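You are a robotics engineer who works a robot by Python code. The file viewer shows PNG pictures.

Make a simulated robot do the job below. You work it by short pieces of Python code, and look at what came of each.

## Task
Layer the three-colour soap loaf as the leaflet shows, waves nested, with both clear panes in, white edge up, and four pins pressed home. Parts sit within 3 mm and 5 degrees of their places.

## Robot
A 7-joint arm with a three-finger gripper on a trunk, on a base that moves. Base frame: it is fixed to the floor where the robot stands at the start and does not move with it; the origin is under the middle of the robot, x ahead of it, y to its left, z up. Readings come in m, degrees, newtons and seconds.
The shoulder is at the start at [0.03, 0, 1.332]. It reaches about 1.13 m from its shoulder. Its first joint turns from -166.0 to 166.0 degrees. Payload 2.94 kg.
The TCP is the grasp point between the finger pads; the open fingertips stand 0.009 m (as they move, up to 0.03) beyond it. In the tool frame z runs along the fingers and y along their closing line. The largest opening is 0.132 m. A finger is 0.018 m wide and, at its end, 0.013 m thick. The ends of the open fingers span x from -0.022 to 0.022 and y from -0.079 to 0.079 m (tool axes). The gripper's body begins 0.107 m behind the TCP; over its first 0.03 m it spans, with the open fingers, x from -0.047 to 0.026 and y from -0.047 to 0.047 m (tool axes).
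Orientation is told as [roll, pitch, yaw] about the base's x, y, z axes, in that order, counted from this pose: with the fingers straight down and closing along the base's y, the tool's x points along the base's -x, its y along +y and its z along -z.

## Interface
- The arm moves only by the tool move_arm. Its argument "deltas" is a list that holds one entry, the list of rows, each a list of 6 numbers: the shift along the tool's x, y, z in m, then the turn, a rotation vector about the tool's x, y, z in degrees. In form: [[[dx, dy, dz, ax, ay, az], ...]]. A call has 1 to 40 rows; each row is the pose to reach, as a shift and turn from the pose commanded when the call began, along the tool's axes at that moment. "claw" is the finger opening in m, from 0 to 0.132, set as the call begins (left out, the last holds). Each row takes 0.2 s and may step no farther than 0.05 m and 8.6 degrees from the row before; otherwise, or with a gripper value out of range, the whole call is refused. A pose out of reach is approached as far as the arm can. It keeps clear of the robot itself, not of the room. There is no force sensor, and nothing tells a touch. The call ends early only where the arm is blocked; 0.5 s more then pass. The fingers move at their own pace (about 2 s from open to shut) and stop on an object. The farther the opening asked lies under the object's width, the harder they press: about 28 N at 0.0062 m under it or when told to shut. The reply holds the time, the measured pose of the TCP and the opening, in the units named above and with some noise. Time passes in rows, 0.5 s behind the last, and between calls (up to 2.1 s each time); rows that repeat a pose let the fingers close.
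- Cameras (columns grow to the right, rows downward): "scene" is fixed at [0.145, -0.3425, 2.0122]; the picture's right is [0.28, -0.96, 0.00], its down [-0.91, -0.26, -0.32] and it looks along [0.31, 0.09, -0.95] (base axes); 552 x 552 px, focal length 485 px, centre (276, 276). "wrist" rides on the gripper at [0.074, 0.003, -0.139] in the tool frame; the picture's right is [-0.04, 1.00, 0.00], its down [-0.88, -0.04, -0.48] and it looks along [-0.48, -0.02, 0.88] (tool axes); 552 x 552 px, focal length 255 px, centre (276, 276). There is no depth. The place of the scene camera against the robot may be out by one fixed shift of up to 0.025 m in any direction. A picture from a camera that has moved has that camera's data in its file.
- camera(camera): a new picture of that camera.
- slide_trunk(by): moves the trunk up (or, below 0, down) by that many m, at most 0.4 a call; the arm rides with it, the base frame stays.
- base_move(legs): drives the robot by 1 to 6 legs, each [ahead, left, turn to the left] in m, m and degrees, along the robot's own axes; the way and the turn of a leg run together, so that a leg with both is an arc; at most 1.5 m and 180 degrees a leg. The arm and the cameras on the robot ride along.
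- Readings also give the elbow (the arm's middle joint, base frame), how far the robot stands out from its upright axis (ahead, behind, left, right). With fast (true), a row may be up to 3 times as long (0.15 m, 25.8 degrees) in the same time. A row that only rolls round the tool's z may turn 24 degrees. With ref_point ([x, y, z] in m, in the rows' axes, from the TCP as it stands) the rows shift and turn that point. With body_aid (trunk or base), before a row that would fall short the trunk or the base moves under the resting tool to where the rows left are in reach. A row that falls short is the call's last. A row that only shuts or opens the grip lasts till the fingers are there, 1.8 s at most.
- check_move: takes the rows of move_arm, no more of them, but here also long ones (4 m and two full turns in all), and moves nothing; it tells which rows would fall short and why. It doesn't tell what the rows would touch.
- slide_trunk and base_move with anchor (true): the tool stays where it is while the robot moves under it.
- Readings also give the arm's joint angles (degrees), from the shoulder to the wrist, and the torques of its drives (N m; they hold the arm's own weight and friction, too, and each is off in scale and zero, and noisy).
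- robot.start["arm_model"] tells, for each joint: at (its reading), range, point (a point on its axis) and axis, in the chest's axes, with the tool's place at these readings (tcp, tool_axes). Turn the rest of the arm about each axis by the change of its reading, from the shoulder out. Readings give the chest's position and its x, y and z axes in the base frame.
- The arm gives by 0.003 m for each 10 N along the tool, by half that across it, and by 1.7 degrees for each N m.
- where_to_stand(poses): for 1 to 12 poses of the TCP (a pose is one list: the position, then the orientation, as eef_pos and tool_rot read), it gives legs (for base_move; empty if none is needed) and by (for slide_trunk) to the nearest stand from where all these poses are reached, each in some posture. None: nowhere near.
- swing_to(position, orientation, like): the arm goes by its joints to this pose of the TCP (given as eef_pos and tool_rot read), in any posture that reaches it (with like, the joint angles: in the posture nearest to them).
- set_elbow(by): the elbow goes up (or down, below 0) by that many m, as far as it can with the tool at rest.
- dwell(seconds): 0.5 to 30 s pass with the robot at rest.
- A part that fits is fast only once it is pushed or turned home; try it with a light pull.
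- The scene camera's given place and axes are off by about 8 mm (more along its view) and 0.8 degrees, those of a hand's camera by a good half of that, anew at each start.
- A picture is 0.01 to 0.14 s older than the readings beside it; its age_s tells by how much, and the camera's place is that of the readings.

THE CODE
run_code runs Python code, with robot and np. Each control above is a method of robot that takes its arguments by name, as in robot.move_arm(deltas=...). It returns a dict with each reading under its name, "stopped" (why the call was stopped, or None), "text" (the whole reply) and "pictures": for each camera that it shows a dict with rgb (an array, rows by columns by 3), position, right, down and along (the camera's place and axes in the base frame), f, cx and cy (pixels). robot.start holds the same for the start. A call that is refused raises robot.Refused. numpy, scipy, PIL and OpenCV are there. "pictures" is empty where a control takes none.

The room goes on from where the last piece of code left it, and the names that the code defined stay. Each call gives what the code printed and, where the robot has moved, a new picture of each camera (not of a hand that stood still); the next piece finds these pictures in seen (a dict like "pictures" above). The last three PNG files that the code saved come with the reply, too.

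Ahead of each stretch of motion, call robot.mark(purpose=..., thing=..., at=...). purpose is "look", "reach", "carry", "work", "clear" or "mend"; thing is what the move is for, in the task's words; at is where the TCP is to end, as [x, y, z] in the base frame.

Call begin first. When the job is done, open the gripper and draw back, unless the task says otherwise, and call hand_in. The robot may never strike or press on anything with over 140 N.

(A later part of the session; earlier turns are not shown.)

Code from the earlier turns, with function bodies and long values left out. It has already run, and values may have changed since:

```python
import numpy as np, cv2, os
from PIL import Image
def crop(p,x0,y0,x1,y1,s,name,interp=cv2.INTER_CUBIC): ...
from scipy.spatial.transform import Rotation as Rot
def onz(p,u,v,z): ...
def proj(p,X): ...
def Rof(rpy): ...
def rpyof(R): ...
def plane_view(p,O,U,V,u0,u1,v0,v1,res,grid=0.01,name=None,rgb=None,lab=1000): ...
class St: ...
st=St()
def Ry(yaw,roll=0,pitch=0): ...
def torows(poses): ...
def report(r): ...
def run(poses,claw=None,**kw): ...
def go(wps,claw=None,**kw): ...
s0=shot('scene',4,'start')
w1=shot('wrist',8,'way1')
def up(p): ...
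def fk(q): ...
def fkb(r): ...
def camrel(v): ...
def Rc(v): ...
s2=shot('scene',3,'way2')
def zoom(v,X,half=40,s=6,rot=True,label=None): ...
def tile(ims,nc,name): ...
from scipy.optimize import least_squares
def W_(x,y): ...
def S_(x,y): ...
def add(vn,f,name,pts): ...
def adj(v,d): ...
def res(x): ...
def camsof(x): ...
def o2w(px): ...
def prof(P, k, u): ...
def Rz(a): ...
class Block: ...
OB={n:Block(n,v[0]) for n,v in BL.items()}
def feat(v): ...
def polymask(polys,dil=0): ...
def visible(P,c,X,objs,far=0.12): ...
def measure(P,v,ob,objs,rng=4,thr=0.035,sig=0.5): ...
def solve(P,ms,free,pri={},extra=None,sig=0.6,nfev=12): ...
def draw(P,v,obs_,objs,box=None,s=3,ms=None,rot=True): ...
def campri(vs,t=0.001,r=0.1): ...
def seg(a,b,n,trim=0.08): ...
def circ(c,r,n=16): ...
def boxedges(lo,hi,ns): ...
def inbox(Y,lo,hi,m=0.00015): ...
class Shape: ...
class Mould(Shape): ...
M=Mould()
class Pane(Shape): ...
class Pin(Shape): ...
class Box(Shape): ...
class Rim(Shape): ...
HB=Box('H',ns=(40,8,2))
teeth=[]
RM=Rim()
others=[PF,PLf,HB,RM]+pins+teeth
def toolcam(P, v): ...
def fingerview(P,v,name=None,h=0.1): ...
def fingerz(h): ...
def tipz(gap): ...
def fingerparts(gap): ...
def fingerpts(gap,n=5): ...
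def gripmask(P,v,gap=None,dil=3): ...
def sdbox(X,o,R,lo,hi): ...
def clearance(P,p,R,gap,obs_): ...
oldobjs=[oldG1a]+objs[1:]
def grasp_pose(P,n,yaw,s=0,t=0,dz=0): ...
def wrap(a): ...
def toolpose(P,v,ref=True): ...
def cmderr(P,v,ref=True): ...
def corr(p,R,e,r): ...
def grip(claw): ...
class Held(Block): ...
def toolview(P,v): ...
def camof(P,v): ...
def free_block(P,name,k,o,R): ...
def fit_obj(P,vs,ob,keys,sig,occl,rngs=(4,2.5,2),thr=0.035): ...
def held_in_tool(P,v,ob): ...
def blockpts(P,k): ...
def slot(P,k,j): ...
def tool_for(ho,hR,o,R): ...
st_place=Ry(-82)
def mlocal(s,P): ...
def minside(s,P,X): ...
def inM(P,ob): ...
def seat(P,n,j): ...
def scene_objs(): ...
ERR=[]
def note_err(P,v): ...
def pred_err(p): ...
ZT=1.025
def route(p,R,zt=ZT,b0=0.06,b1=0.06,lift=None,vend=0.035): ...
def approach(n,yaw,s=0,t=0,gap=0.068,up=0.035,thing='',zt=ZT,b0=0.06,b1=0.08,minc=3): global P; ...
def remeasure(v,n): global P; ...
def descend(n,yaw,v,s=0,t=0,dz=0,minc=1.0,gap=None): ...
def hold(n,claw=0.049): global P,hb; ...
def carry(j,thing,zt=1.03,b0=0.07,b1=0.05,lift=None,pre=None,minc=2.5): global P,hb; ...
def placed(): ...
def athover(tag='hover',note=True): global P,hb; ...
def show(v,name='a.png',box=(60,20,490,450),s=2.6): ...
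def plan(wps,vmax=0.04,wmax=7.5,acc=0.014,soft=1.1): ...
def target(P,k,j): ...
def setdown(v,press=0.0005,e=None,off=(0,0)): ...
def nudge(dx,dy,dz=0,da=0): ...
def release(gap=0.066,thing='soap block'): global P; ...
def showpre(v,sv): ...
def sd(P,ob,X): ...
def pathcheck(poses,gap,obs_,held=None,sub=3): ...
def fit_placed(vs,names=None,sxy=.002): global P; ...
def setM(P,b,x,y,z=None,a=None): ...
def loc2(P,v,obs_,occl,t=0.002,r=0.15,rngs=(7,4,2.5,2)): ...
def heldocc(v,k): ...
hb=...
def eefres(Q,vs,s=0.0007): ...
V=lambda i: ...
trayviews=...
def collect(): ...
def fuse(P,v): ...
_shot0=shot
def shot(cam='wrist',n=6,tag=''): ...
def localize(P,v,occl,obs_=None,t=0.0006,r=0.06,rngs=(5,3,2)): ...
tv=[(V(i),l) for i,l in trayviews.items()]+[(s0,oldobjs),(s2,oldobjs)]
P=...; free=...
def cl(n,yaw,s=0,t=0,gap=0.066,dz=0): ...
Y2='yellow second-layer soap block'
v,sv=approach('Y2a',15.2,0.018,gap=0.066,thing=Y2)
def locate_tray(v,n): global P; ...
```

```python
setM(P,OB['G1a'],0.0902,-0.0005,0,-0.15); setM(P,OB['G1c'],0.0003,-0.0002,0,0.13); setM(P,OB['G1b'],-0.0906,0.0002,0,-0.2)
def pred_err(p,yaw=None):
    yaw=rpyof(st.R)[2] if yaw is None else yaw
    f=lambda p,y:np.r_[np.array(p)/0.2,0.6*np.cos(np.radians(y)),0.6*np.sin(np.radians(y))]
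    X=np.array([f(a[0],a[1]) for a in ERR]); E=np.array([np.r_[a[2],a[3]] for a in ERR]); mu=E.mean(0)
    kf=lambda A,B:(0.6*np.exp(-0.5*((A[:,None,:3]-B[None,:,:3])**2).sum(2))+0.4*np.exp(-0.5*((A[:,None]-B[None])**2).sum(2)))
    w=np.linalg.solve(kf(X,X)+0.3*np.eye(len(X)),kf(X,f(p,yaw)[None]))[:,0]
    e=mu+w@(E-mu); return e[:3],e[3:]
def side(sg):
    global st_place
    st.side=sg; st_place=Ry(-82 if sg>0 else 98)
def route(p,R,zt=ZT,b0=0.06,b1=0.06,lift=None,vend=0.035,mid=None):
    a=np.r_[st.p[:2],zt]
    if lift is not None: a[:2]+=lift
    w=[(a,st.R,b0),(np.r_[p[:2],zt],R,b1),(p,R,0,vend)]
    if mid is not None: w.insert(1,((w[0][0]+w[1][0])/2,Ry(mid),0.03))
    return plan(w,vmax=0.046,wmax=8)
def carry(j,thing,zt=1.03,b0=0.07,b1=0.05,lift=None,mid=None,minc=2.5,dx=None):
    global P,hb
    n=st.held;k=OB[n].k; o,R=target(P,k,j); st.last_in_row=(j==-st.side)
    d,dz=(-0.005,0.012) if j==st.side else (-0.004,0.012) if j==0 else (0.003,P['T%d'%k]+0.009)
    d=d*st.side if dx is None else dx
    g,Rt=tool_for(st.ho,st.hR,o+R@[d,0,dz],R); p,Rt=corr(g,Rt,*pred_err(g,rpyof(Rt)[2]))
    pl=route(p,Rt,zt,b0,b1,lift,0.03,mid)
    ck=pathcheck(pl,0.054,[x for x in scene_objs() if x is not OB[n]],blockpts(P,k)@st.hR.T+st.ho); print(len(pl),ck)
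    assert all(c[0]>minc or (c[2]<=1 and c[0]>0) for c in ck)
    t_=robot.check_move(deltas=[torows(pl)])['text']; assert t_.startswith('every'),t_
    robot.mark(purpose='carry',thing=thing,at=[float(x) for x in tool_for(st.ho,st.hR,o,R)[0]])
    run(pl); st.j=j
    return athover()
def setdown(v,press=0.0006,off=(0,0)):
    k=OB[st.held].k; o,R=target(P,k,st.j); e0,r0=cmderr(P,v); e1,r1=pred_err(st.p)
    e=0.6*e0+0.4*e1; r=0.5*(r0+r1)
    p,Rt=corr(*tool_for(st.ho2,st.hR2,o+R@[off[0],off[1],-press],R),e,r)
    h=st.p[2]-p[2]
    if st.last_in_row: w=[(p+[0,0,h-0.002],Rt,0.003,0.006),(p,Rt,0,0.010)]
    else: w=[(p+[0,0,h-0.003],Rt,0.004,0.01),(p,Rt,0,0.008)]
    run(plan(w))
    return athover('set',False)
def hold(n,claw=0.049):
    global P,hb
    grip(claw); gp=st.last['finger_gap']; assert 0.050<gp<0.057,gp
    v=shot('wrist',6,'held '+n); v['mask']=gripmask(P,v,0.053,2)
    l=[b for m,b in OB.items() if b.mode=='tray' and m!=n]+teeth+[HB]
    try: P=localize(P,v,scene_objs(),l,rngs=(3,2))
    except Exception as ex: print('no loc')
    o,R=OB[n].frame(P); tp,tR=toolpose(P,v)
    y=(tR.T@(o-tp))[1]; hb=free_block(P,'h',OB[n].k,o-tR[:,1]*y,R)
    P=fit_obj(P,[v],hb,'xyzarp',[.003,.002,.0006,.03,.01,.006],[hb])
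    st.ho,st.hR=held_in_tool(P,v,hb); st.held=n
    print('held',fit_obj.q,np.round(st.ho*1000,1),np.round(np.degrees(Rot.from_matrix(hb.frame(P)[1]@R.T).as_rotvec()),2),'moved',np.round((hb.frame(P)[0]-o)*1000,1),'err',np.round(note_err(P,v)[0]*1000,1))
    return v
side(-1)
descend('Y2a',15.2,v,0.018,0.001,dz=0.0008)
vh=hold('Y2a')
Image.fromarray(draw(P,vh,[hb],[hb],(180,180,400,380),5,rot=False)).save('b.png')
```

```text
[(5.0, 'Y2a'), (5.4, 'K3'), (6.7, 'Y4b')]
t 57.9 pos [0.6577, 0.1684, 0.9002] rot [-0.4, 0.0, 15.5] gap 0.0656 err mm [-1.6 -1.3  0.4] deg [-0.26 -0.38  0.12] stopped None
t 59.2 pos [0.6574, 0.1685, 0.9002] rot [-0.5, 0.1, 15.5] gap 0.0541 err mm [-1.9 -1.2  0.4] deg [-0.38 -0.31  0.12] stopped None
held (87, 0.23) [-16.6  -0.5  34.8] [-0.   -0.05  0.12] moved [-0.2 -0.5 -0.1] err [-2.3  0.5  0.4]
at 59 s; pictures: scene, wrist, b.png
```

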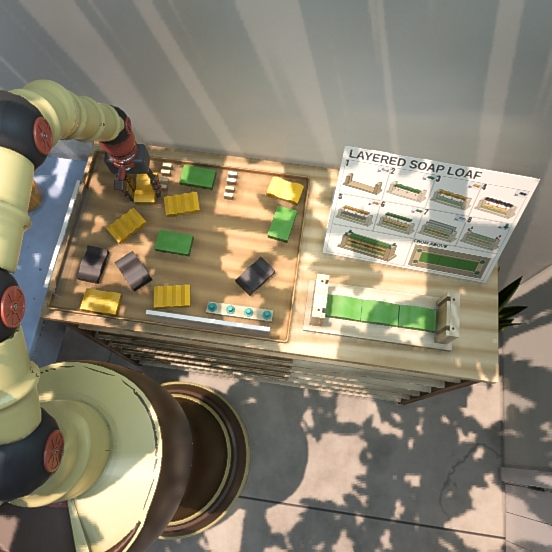

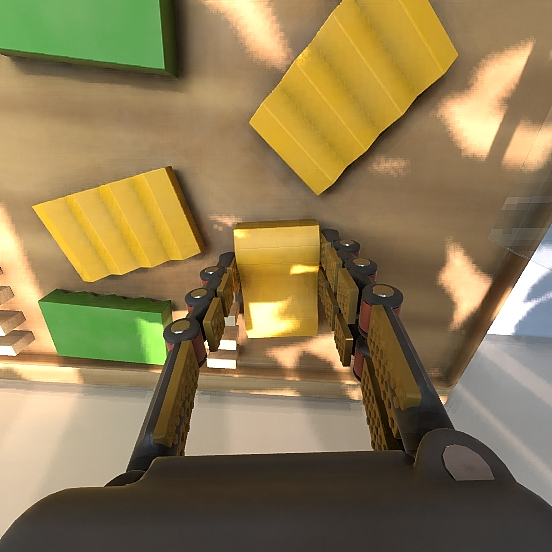

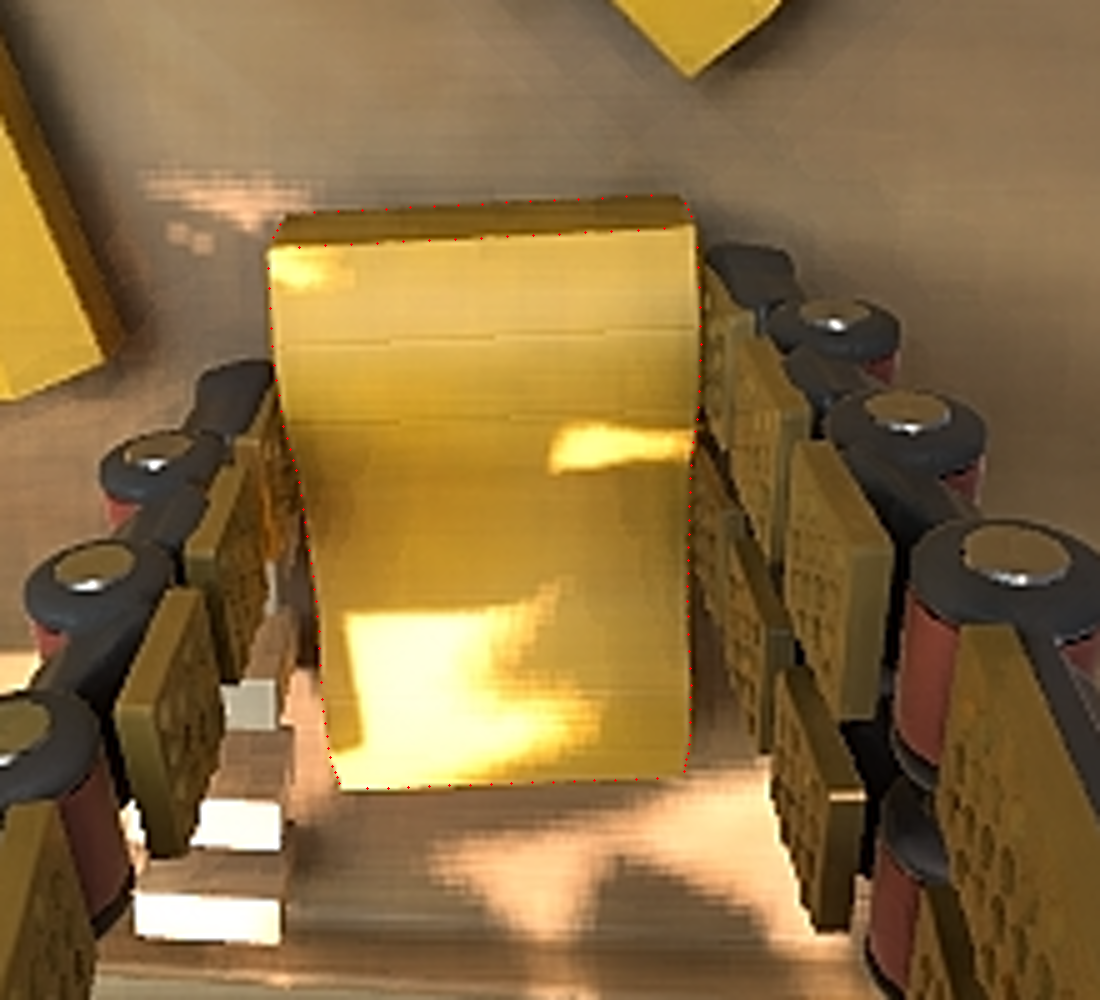

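```python
print(sd(P,teeth[3],hb.geom(P)[0]).min())
v=carry(-1,Y2,zt=1.04,lift=(-0.006,0.022),dx=0.008); show(v)
```

```text
-0.00021770674300337044
27 [(0.7, 'K3', 0), (6.9, 'K2', 0), (9.4, 'G1bm', 26), (9.7, 'mould', 22)]
t 65.6 pos [0.5186, -0.5987, 0.9382] rot [0.2, -0.1, 97.9] gap 0.0541 err mm [-2.5 -0.1  1.4] deg [-0.18  0.01 -0.2 ] stopped None
hover loc [ 0.4 -0.3 -0.4] fit (49, 0.29) slip [-0.3 -0.   0.1] [-0.01  0.02 -0.1 ]
 in mould [-81.6      1.2     10.5382] [ 0.69 -0.44 -0.15] cmd err [-2.3  0.6  1.6] [-0.11  0.25 -0.19] [-32.24, -30.16, -16.66]
at 66 s; pictures: scene, wrist, a.png
```

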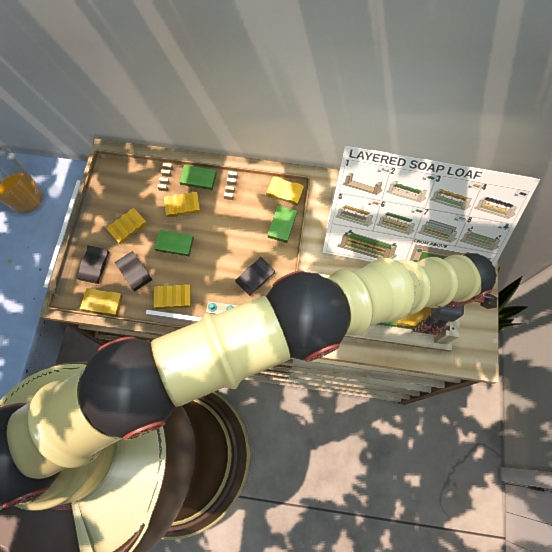

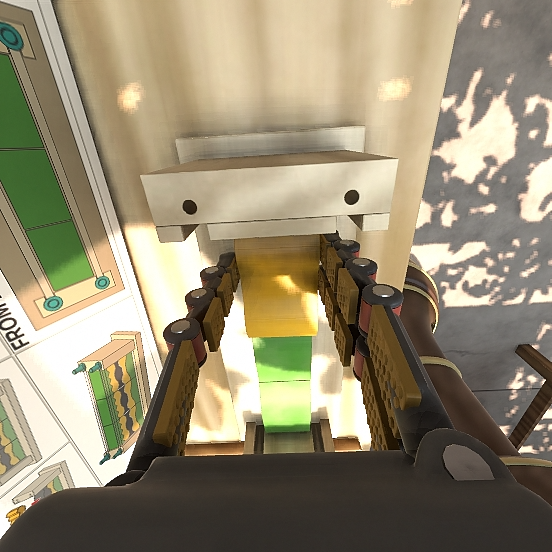

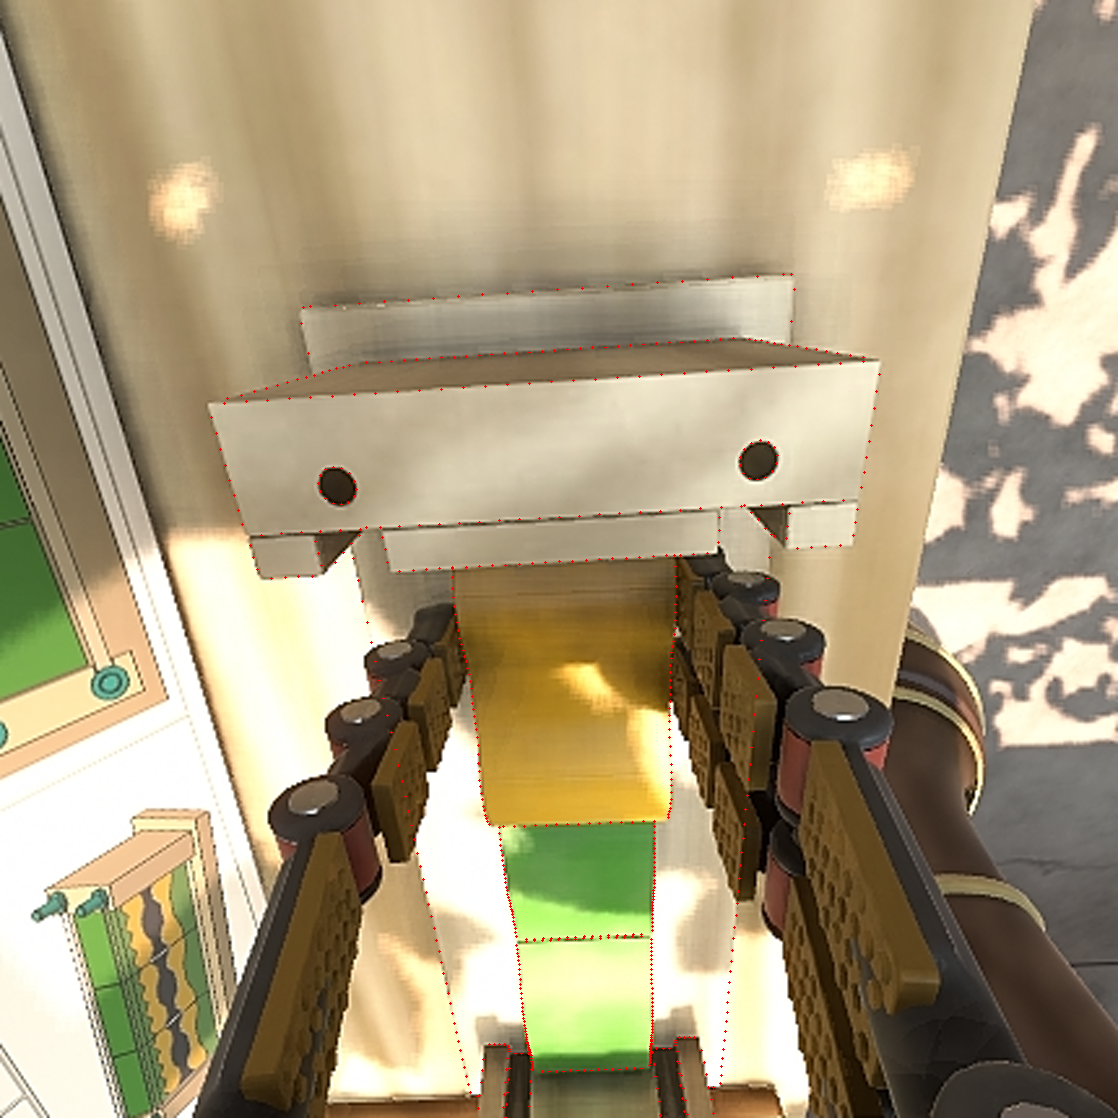

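```python
def tool_for(ho,hR,o,R):
    if (st_place@hR)[:,0]@R[:,0]<0: R=R@Rz(np.pi)
    Rt=R@hR.T; a=rpyof(Rt); Rt=Rof([0.7*a[0],0.7*a[1],a[2]])
    return o-Rt@ho,Rt
def offs():
    k=OB[st.held].k; o,R=target(P,k,st.j); a=R.T@(hb.frame(P)[0]-o)
    return a,inM(P,hb)[1]
v=setdown(v); show(v); print(offs())
```

```text
t 66.6 pos [0.5214, -0.606, 0.9288] rot [-0.3, 0.1, 98.5] gap 0.0541 err mm [-1.6  1.   3.2] deg [-0.06  0.05  0.3 ] stopped None
set loc [-0.1 -0.2  0.2] fit (45, 0.28) slip [-0.3 -0.  -0. ] [ 0.   -0.   -0.19]
 in mould [-90.3     -0.2      0.9382] [ 0.09 -0.1   0.45] cmd err [-1.8  0.7  3.3] [-0.13  0.19  0.24] [-31.84, -29.83, -16.4]
(array([ 0.0002, -0.0002,  0.001 ]), array([ 0.09, -0.1 ,  0.45]))
at 67 s; pictures: scene, wrist, a.png
```

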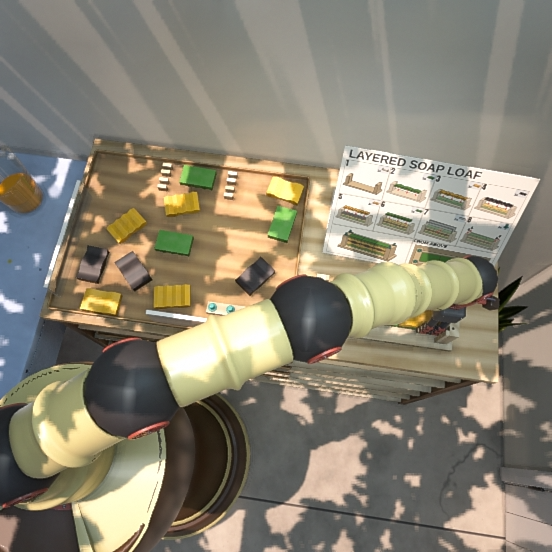

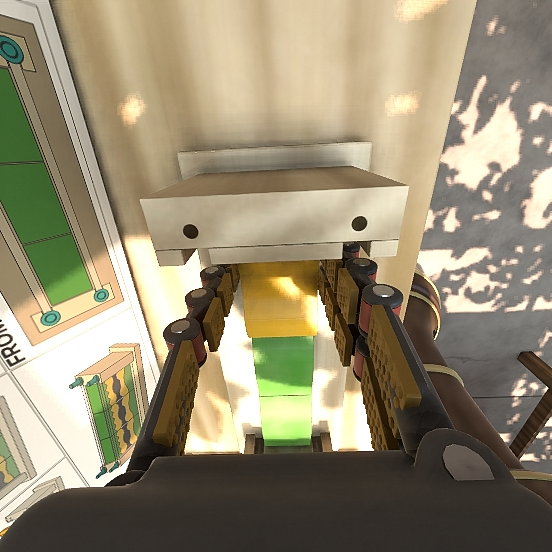

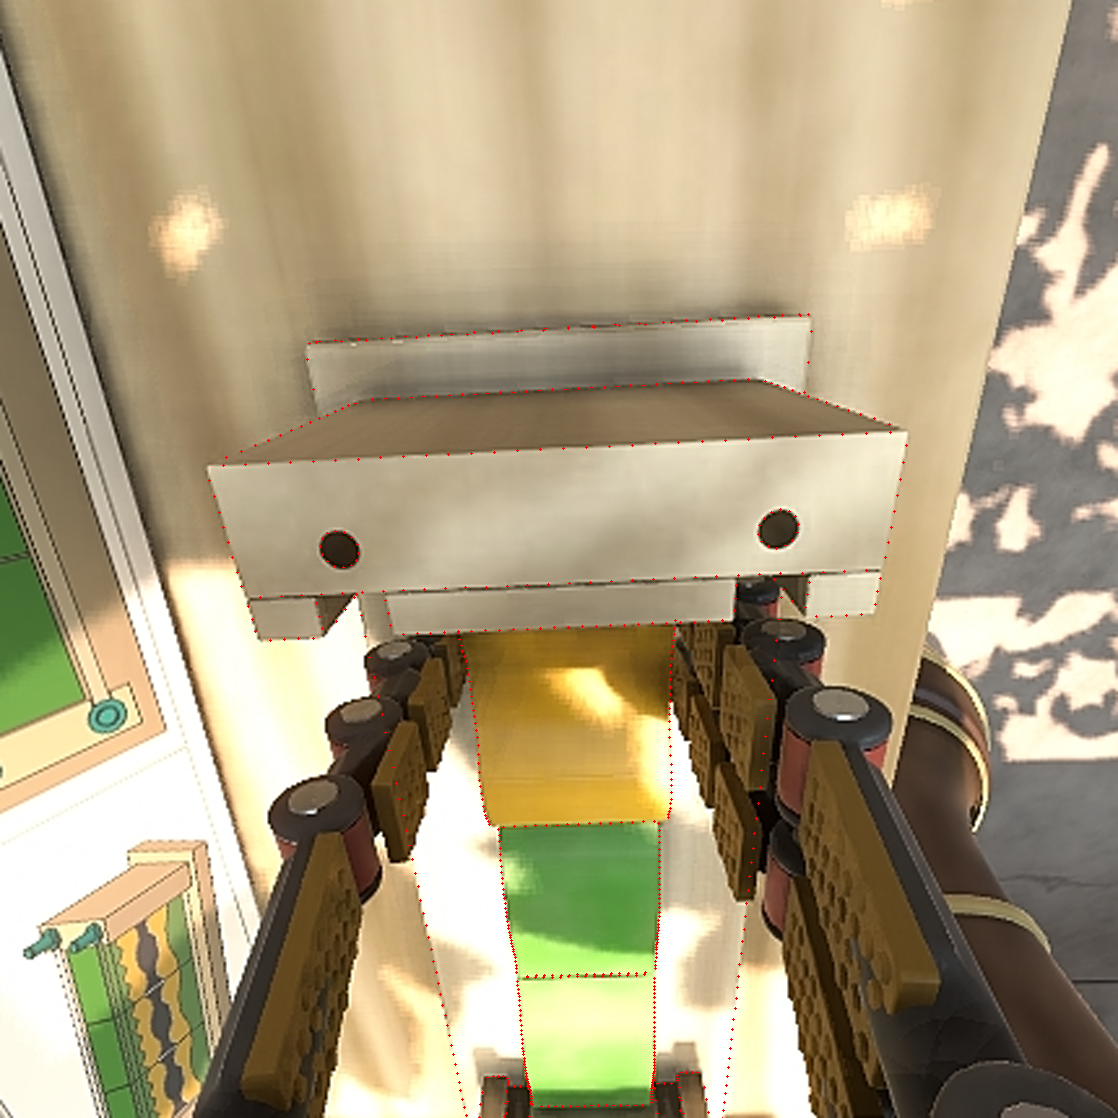

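```python
def approach(n,yaw,s=0,t=0,gap=0.066,up=0.035,thing='',zt=ZT,b0=0.06,b1=0.08,minc=3,lift=None,mid=None):
    global P
    g,R=grasp_pose(P,n,yaw,s,t); p,Rc_=corr(g+[0,0,up],R,*pred_err(g,yaw))
    pl=route(p,Rc_,zt,b0,b1,lift,mid=mid); ck=pathcheck(pl,max(gap,st.claw),[o for o in scene_objs()]); print(len(pl),ck)
    assert ck[0][0]>minc
    t_=robot.check_move(deltas=[torows(pl)])['text']; assert t_.startswith('every'),t_
    robot.mark(purpose='reach',thing=thing,at=[float(x) for x in g])
    run(pl,gap if abs(gap-st.claw)>0.003 else None)
    v=shot('wrist',6,'pre '+n); v['mask']=gripmask(P,v); sv=shot('scene',3,'pre '+n)
    return v,sv
release(thing=Y2)
v,sv=approach('Y2b',86.9,0.009,gap=0.062,thing=Y2,lift=(-0.002,0.015))
def locate_tray(v,n):
    global P
    l=[b for m,b in OB.items() if b.mode=='tray' and m!=n]+teeth+[HB]
    try: P=localize(P,v,scene_objs(),l,rngs=(4,2.5)); print('loc',localize.d)
    except Exception: print('no loc')
    return remeasure(v,n)
locate_tray(v,'Y2b'); showpre(v,sv)
```

```text
t 67.3 pos [0.5215, -0.6075, 0.9279] rot [-0.3, 0.0, 98.5] gap 0.0659 err mm [-1.5 -0.5  2.3] deg [0.04 0.07 0.3 ] stopped None
released Y2a loc [ 0.2 -0.3 -1. ] (74, 0.3) [-89.7     -0.2      0.2382] [0.   0.   0.42] cmd err [-1.7 -0.2  1.7]
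19 [(5.4, 'Y2am', 0), (5.8, 'mould', 0), (6.6, 'G1bm', 0), (21.1, 'Y2b', 18)]
t 71.5 pos [0.7706, -0.1928, 0.9341] rot [-0.1, 0.1, 87.2] gap 0.0618 err mm [-1.1  2.   0.9] deg [-0.24 -0.21  0.26] stopped None
loc [-0.  -1.1  0.2]
Y2b shift mm [ 0.1 -0.3] deg 0.02 fit (124, 0.23) cmd err [-2.1  1.2  2.1] [-0.24  0.01  0.27]
at 72 s; pictures: scene, wrist, a.png, b.png
```

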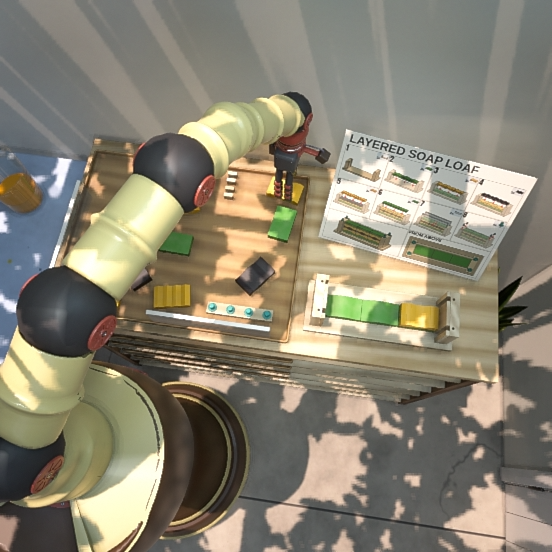

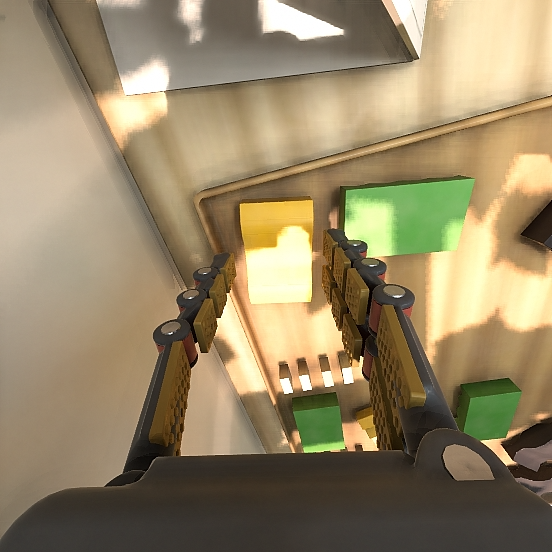

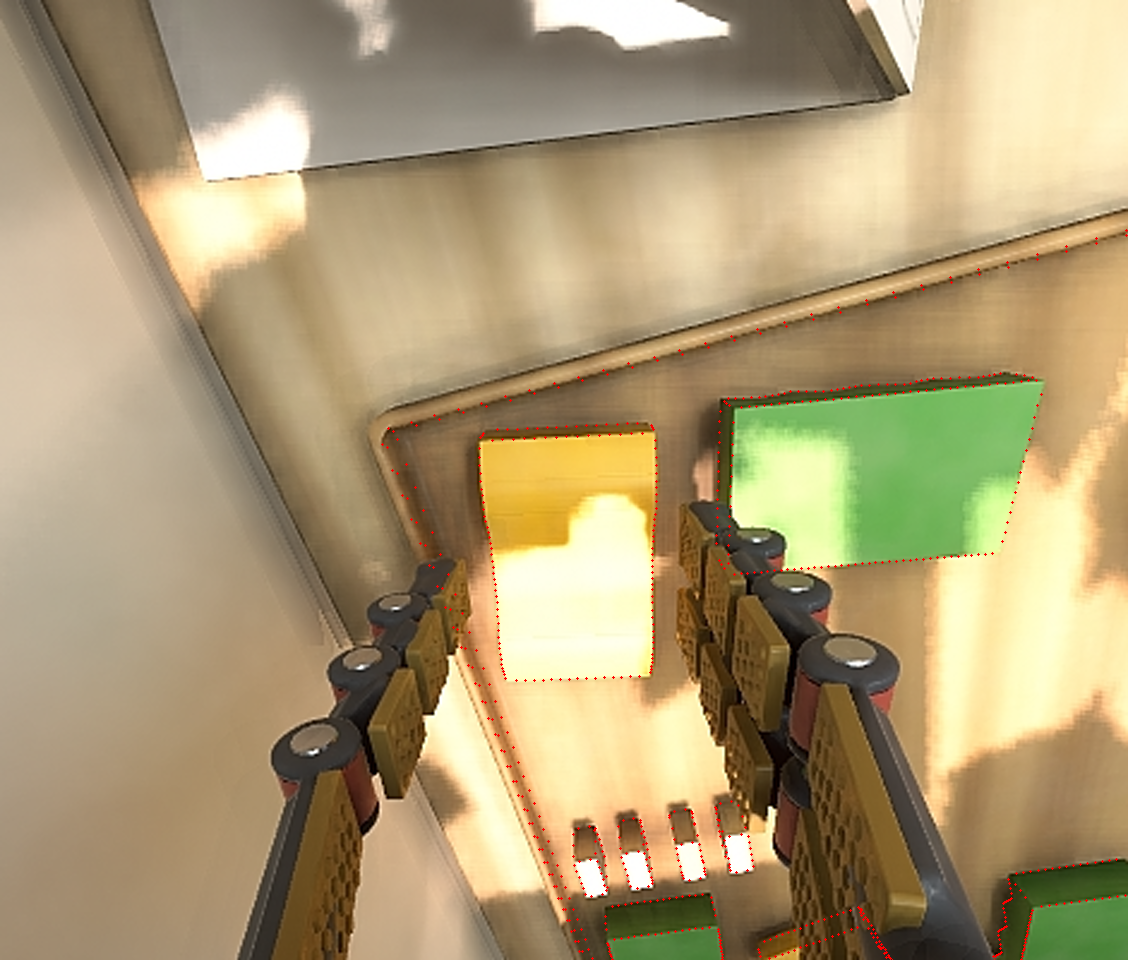

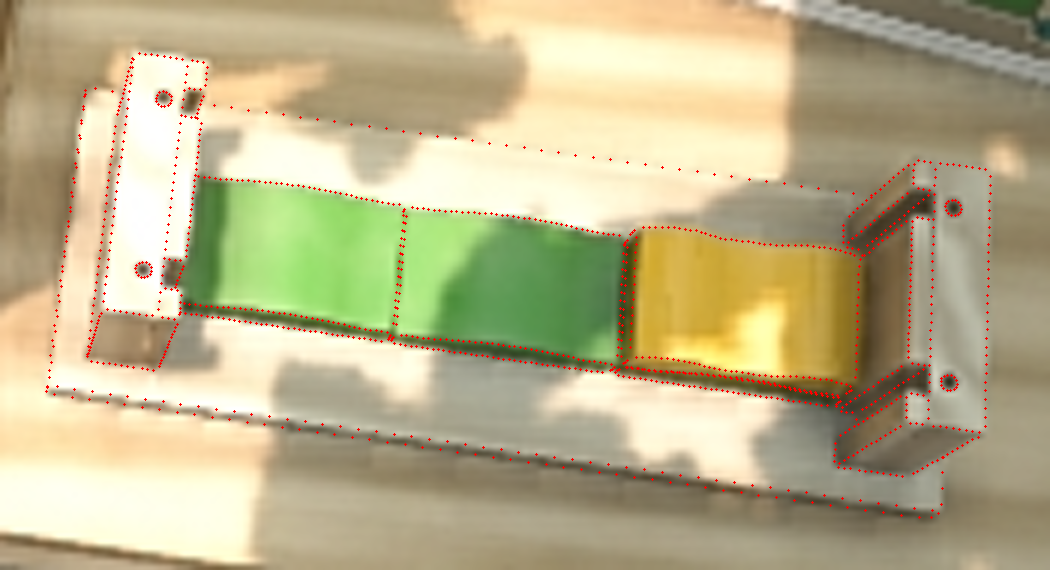

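```python
vY2b=v; svY2b=sv
sold=V(30) if V(30)['cam']=='scene' else None
print([(x['idx'],x['cam'],x['tag']) for x in st.views[-9:]])
sold=[x for x in st.views if x['cam']=='scene'][-2]
crop(sold,305,115,552,295,5,'a.png'); crop(sv,305,115,552,295,5,'b.png')
crop(w1,0,290,230,552,4.5,'c.png')
```

```text
[(28, 'wrist', 'rel G1b'), (29, 'wrist', 'pre Y2a'), (30, 'scene', 'pre Y2a'), (31, 'wrist', 'held Y2a'), (32, 'wrist', 'hover Y2a'), (33, 'wrist', 'set Y2a'), (34, 'wrist', 'rel Y2a'), (35, 'wrist', 'pre Y2b'), (36, 'scene', 'pre Y2b')]
at 72 s; pictures: a.png, b.png, c.png
```

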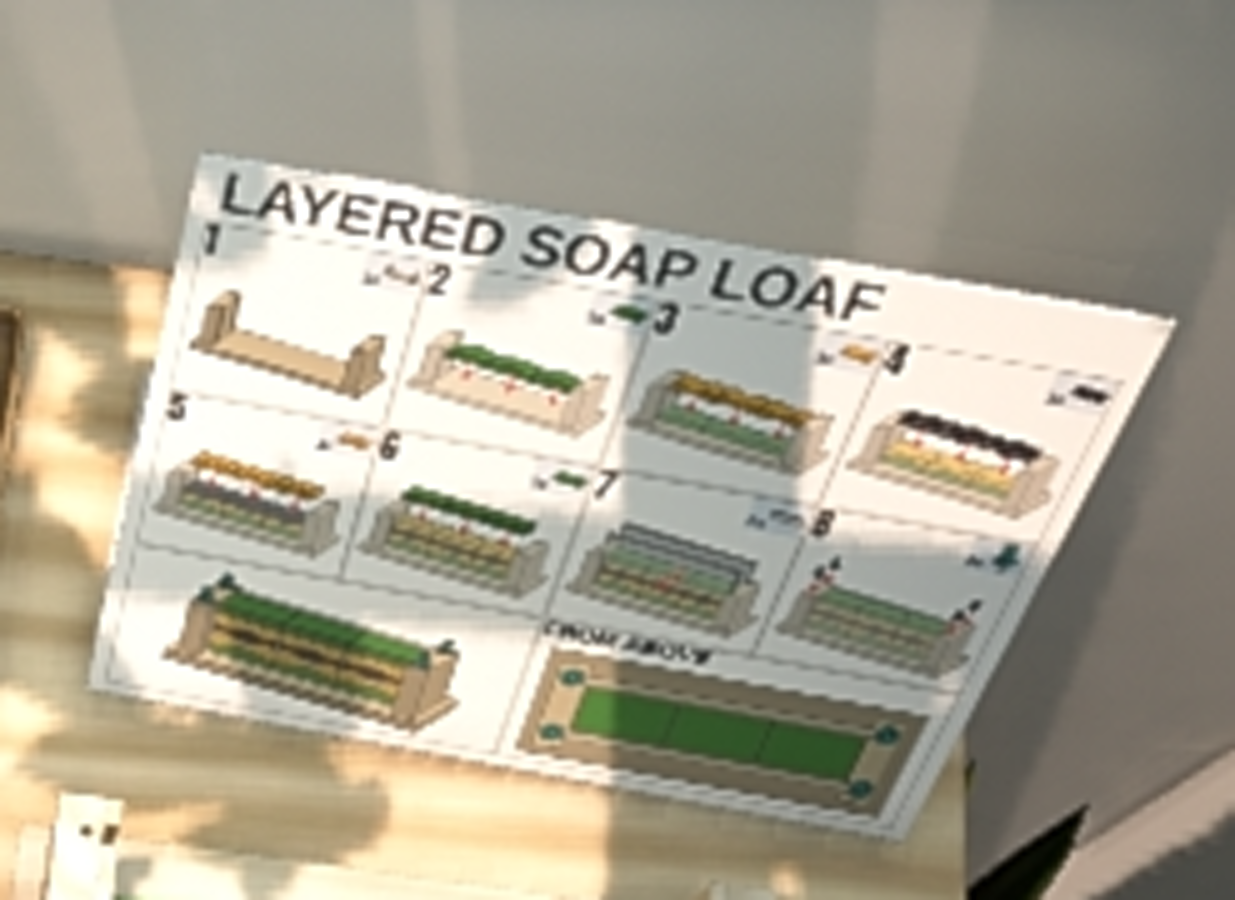

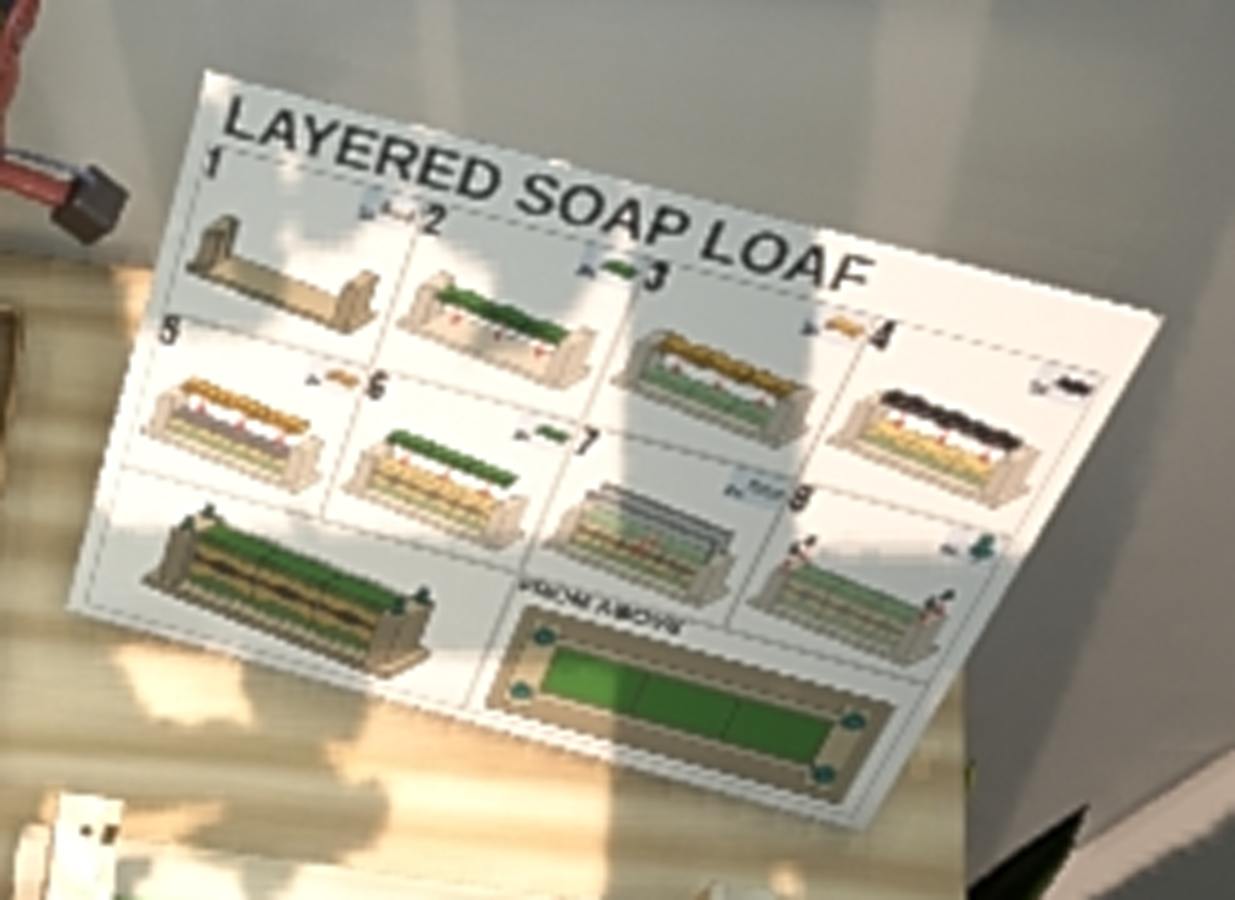

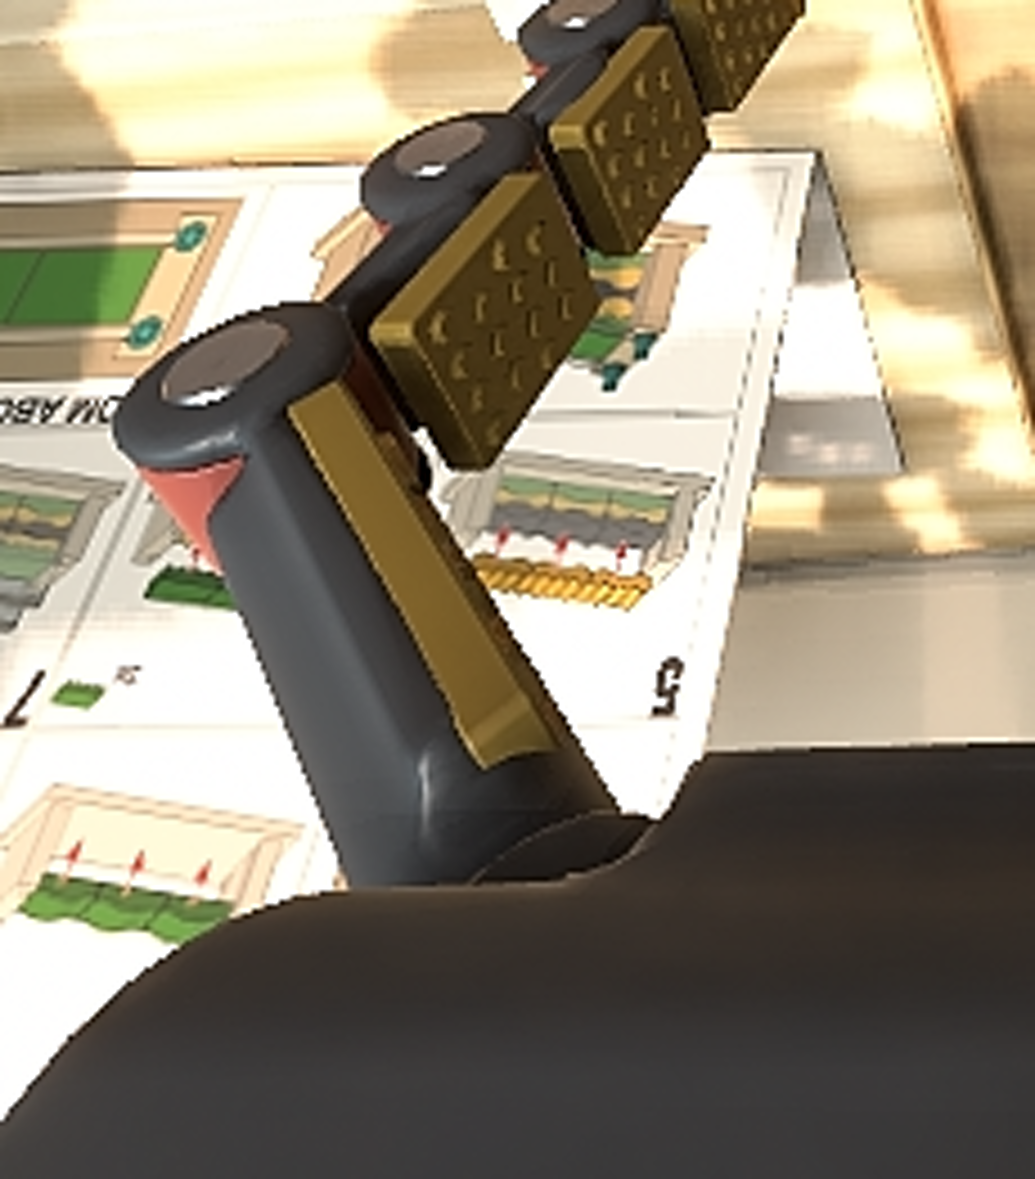

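```python
cS=camof(P,sv)
def board(px):
    uv=np.array(px)/5+(305,115)
    def pts(x):
        R=Rz(x[2]); up_=R@[np.sin(x[5]),0,np.cos(x[5])]; o=np.array([x[0],x[1],0.865]); w=R[:,1]*x[3]/2
        return np.array([o+w,o-w,o-w+up_*x[4],o+w+up_*x[4]])
    so=least_squares(lambda x:(proj(cS,pts(x))-uv).ravel(),[0.65,-0.53,0.1,0.42,0.3,0.5]); return so.x,pts(so.x),np.abs(so.fun).max()
bo=board([(90,688),(903,842),(1176,320),(202,153)]); bn=board([(68,608),(862,830),(1166,317),(207,69)])
print(bo);print(bn);print('corner shifts',np.linalg.norm(bn[1]-bo[1],axis=1),'centre',(bn[1]-bo[1]).mean(0),'turn',np.degrees(bn[0][2]-bo[0][2]))
cw=camof(P,vY2b); print(onz(cw,40+205/2.4,20+181/2.4,0.865),onz(cw,40+910/2.4,20+92/2.4,0.865)); print(onz(camof(P,w1),903/4.5,290+470/4.5,0.865),onz(camof(P,w1),820/4.5,290+152/4.5,0.865))
class Leaf:
    name='leaflet'
    def __init__(s,x): s.x=x
    def sd(s,X):
        x=s.x; R=Rz(x[2]); o=np.array([x[0],x[1],0.865]); Rb=R@Rot.from_rotvec([0,x[5],0]).as_matrix()
        return np.minimum(sdbox(X,o,Rb,(-0.002,-x[3]/2,0),(0.008,x[3]/2,x[4])),sdbox(X,o,R,(0,-x[3]/2,-0.003),(0.19,x[3]/2,0.003)))
LEAF=Leaf(bn[0])
_sd1=sd
def sd(P,ob,X): return ob.sd(X) if isinstance(ob,Leaf) else _sd1(P,ob,X)
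def gridbox(lo,hi,n): return np.array(np.meshgrid(*[np.linspace(a,b,k) for a,b,k in zip(lo,hi,n)])).reshape(3,-1).T
BODY=np.vstack([gridbox((-0.048,-0.05,-0.22),(0.035,0.05,-0.107),(5,5,5)),gridbox((0.03,-0.018,-0.185),(0.10,0.022,-0.125),(4,3,3)),gridbox((-0.055,-0.055,-0.36),(0.055,0.055,-0.22),(4,4,4))])
def pathcheck(poses,gap,obs_,held=None,sub=3,leaf=None):
    pts=np.vstack([fingerpts(gap,3),BODY]+([held] if held is not None else []))
    ps_=[(p+pred_err(p,rpyof(R)[2])[0],R) for p,R in [(st.p,st.R)]+list(poses)]; worst={}
    for i in range(len(poses)):
        (p0,R0_),(p,R)=ps_[i],ps_[i+1]; rv=Rot.from_matrix(R@R0_.T).as_rotvec()
        for t in np.arange(1,sub+1)/sub:
            X=pts@(Rot.from_rotvec(rv*t).as_matrix()@R0_).T+p0+(p-p0)*t
            for o in list(obs_)+[leaf or LEAF]:
                d=sd(P,o,X).min()
                if d<worst.get(o.name,(9,))[0]: worst[o.name]=(d,i)
    out=sorted([(round(float(d*1000),1),n,i) for n,(d,i) in worst.items()])
    lf=[c for c in out if c[1]=='leaflet'][0]; print('leaflet clearance',lf)
    if leaf is None: assert lf[0]>12
    return out[:4]
# would the last path have met the stand in its old place?
keep=(st.p,st.R); st.p,st.R=V(34)['cp'],V(34)['cR']
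print(pathcheck(route(keep[0],keep[1],ZT,0.06,0.08,(-0.002,0.015)),0.066,[],leaf=Leaf(bo[0]))); st.p,st.R=keep
g,R=grasp_pose(P,'Y2b',86.9,0.009); print(LEAF.sd(BODY@R.T+g).min(),cl('Y2b',86.9,0.009,0,0.062),cl('Y2b',86.9,0.011,0,0.062))
```

```text
(array([ 0.6479, -0.5359,  0.0869,  0.4192,  0.3004,  0.5297]), array([[ 0.6297, -0.3271,  0.865 ],
       [ 0.6661, -0.7447,  0.865 ],
       [ 0.8173, -0.7316,  1.1242],
       [ 0.7809, -0.3139,  1.1242]]), np.float64(0.2812367742849915))
(array([ 0.6683, -0.5141, -0.0113,  0.4192,  0.303 ,  0.5125]), array([[ 0.6707, -0.3045,  0.865 ],
       [ 0.666 , -0.7236,  0.865 ],
       [ 0.8145, -0.7253,  1.129 ],
       [ 0.8193, -0.3062,  1.129 ]]), np.float64(0.30958907999763596))
corner shifts [0.0469 0.0211 0.0084 0.0395] centre [0.0192 0.0144 0.0024] turn -5.628018587674605
[ 0.8609 -0.3064  0.865 ] [ 0.6696 -0.3054  0.865 ]
[ 0.8154 -0.3089  0.865 ] [ 0.6302 -0.3243  0.865 ]
leaflet clearance (-4.9, 'leaflet', 9)
[(-4.9, 'leaflet', 9)]
0.010336679248860087 [(3.5, 'rim'), (3.9, 'Y2b'), (6.5, 'G5b')] [(3.9, 'Y2b'), (3.9, 'rim'), (6.4, 'G5b')]
at 72 s; pictures: none, as the robot has not moved
```

```python
tp,tR=toolpose(P,vY2b)
s=10;x0,y0=265,85
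im=cv2.resize(sv['rgb'][y0:215,x0:365],None,fx=s,fy=s,interpolation=cv2.INTER_CUBIC)
for q in (proj(cS,BODY[125:125+36]@tR.T+tp)-(x0,y0))*s: cv2.circle(im,(int(q[0]),int(q[1])),2,(255,0,0),-1)
for q in (proj(cS,BODY[:125]@tR.T+tp)-(x0,y0))*s: cv2.circle(im,(int(q[0]),int(q[1])),2,(0,255,255),-1)
q=(proj(cS,camof(P,vY2b)['position'])[0]-(x0,y0))*s; cv2.circle(im,(int(q[0]),int(q[1])),4,(0,255,0),-1)
Image.fromarray(im).save('a.png')
for z in(1.07,1.09,1.11): print(z,onz(cS,330.5,156,z),tR.T@(onz(cS,330.5,156,z)-tp))
```

```text
1.07 [ 0.7815 -0.2859  1.07  ] [ 0.0919 -0.0161 -0.1345]
1.09 [ 0.7683 -0.2869  1.09  ] [ 0.0936 -0.003  -0.1545]
1.11 [ 0.7552 -0.288   1.11  ] [ 0.0953  0.0101 -0.1745]
at 72 s; pictures: a.png
```

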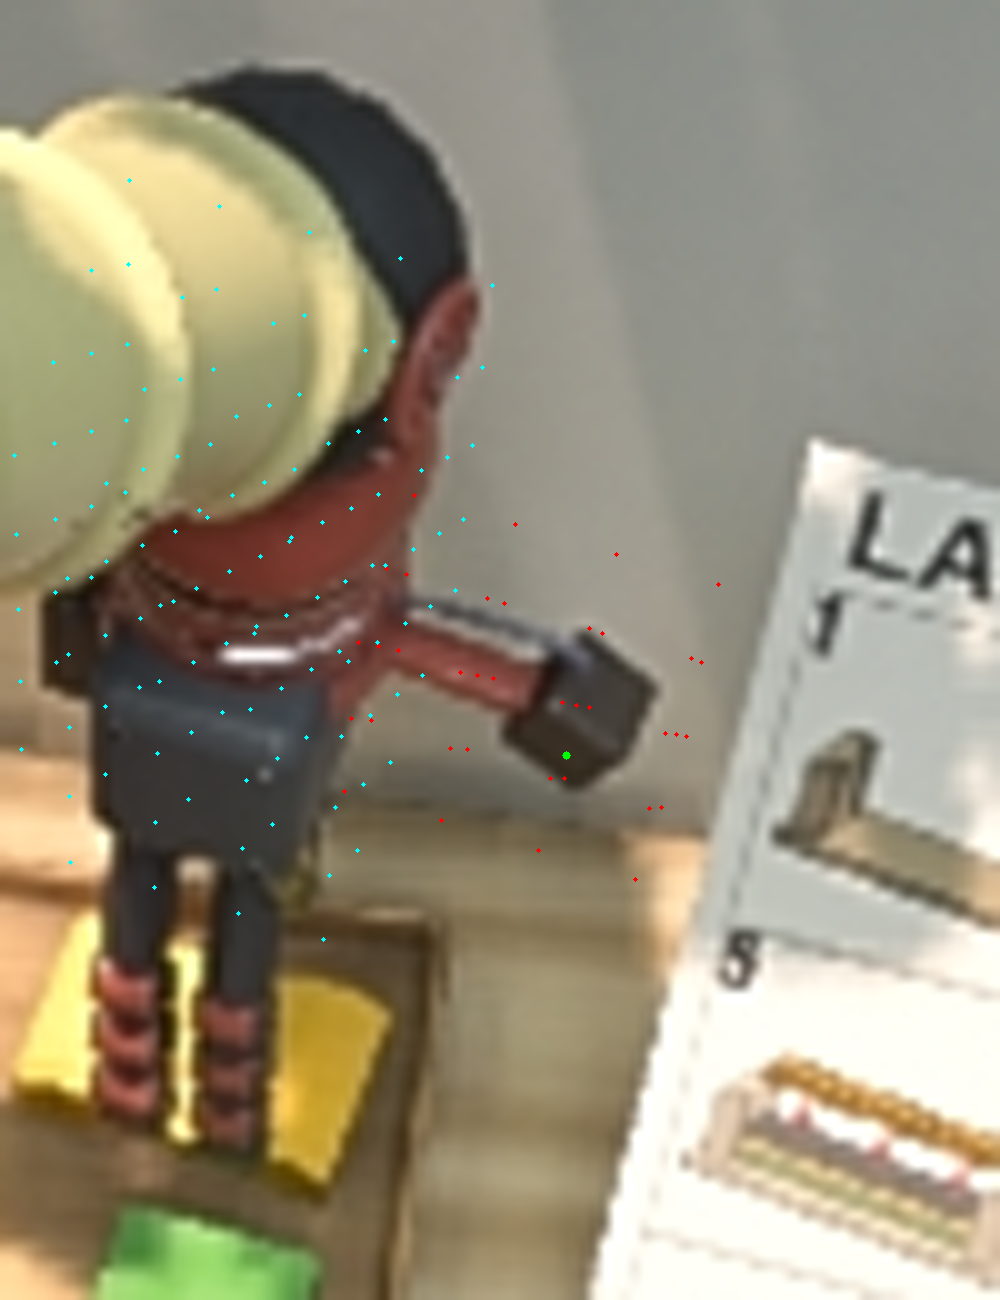

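```python
BODY=np.vstack([gridbox((-0.048,-0.05,-0.22),(0.035,0.05,-0.107),(5,5,5)),gridbox((0.03,-0.012,-0.175),(0.095,0.019,-0.13),(4,3,3)),gridbox((-0.055,-0.055,-0.36),(0.055,0.055,-0.22),(4,4,4))])
def descend(n,yaw,v,s=0,t=0,dz=0,minc=1.0,gap=None):
    a=np.degrees(P[n+'a']); yaw=a+180*round((yaw-a)/180)
    g,R=grasp_pose(P,n,yaw,s,t,dz); ck=clearance(P,g,R,gap or st.claw,scene_objs()); print(ck); assert ck[0][0]>minc
    e0,r0=cmderr(P,v); e1,r1=pred_err(g); e=0.6*e0+0.4*e1; e[2]-=0.0007
    p,Rc_=corr(g,R,e,0.5*(r0+r1))
    go([(p+[0,0,0.024],Rc_,0.008),(p,Rc_,0,0.015)],claw=gap)
    print('off target mm',np.round((np.array(st.last['eef_pos'])-g)*1000,1))
    assert abs(st.last['eef_pos'][2]-g[2])<0.0035
descend('Y2b',86.9,vY2b,0.010,0.0003,dz=0.0003)
vh=hold('Y2b')
```

```text
[(3.7, 'Y2b'), (4.1, 'rim'), (6.0, 'G5b')]
t 72.9 pos [0.7699, -0.1965, 0.9018] rot [0.1, 0.0, 86.7] gap 0.0618 err mm [-1.8  0.2  2.4] deg [-0.22  0.09  0.25] stopped None
off target mm [ 0.2 -0.9  0.9]
t 74.4 pos [0.77, -0.1961, 0.9001] rot [0.2, 0.0, 86.7] gap 0.0536 err mm [-1.7  0.6  0.7] deg [-0.22  0.19  0.25] stopped None
held (85, 0.23) [-10.8  -0.6  35.8] [0.05 0.02 0.03] moved [ 0.5 -0.  -0.1] err [-1.6  0.3  1.7]
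at 74 s; pictures: scene, wrist
```

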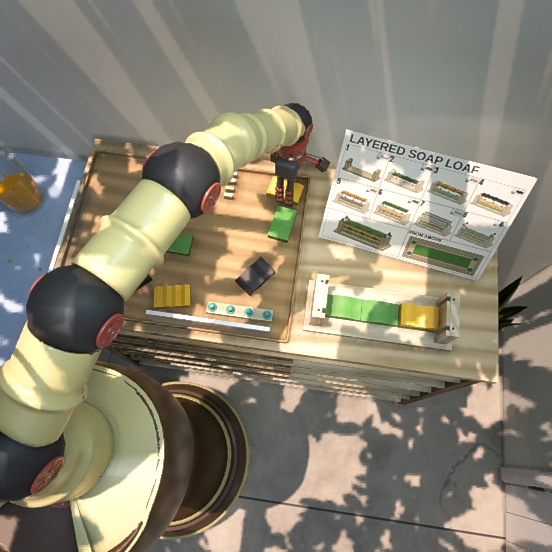

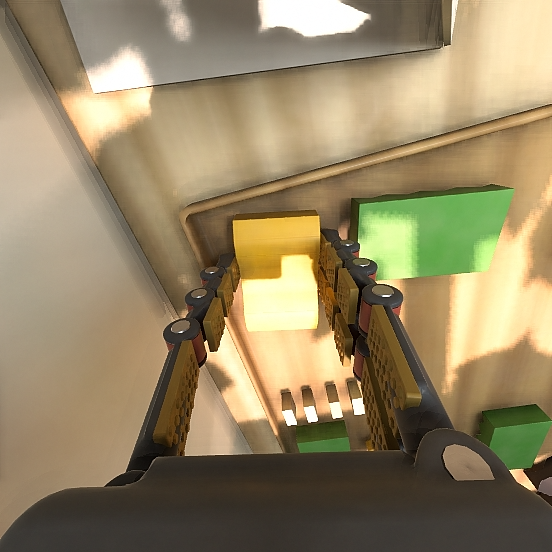

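```python
def route(p,R,zt=ZT,b0=0.06,b1=0.06,lift=None,vend=0.035,mid=None):
    """mid: (x, y, yaw) of a via point"""
    a=np.r_[st.p[:2],zt]
    if lift is not None: a[:2]+=lift
    w=[(a,st.R,b0),(np.r_[p[:2],zt],R,b1),(p,R,0,vend)]
    if mid is not None: w.insert(1,(np.array([mid[0],mid[1],zt]),Ry(mid[2]),0.12))
    return plan(w,vmax=0.046,wmax=8)
v=carry(0,Y2,zt=1.04,lift=(-0.012,0.008),mid=(0.55,-0.21,93)); show(v)
v=setdown(v); show(v,'b.png'); print(offs())
```

```text
leaflet clearance (13.7, 'leaflet', 0)
20 [(5.0, 'Y2am', 19), (8.0, 'rim', 0), (9.4, 'G5b', 0), (10.7, 'G1cm', 19)]
t 78.8 pos [0.5069, -0.5068, 0.9415] rot [0.1, 0.1, 98.0] gap 0.0536 err mm [-1.8  0.3  2.4] deg [-0.07 -0.05 -0.04] stopped None
hover loc [ 0.3 -0.2 -0.6] fit (83, 0.24) slip [ 0.1 -0.2  0. ] [0.   0.06 0.06]
 in mould [ 4.1     0.3    12.3382] [-0.12  0.06 -0.03] cmd err [-2.2  0.3  2.4] [-0.11  0.06  0.08] [-29.73, -27.78, -13.52]
t 79.8 pos [0.5079, -0.5101, 0.9303] rot [0.0, 0.0, 98.0] gap 0.0536 err mm [-1.6  0.8  4.1] deg [-0.03 -0.16 -0.08] stopped None
set loc [-0.2 -0.4 -0.4] fit (62, 0.25) slip [-0.2 -0.2  0.1] [-0.01  0.08  0.05]
 in mould [ 0.5    -0.1     0.5382] [-0.15 -0.07 -0.01] cmd err [-2.   0.3  3.5] [-0.03  0.02  0.06] [-28.15, -26.48, -13.55]
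(array([ 0.0004, -0.0001,  0.0006]), array([-0.15, -0.07, -0.01]))
at 80 s; pictures: scene, wrist, a.png, b.png
```

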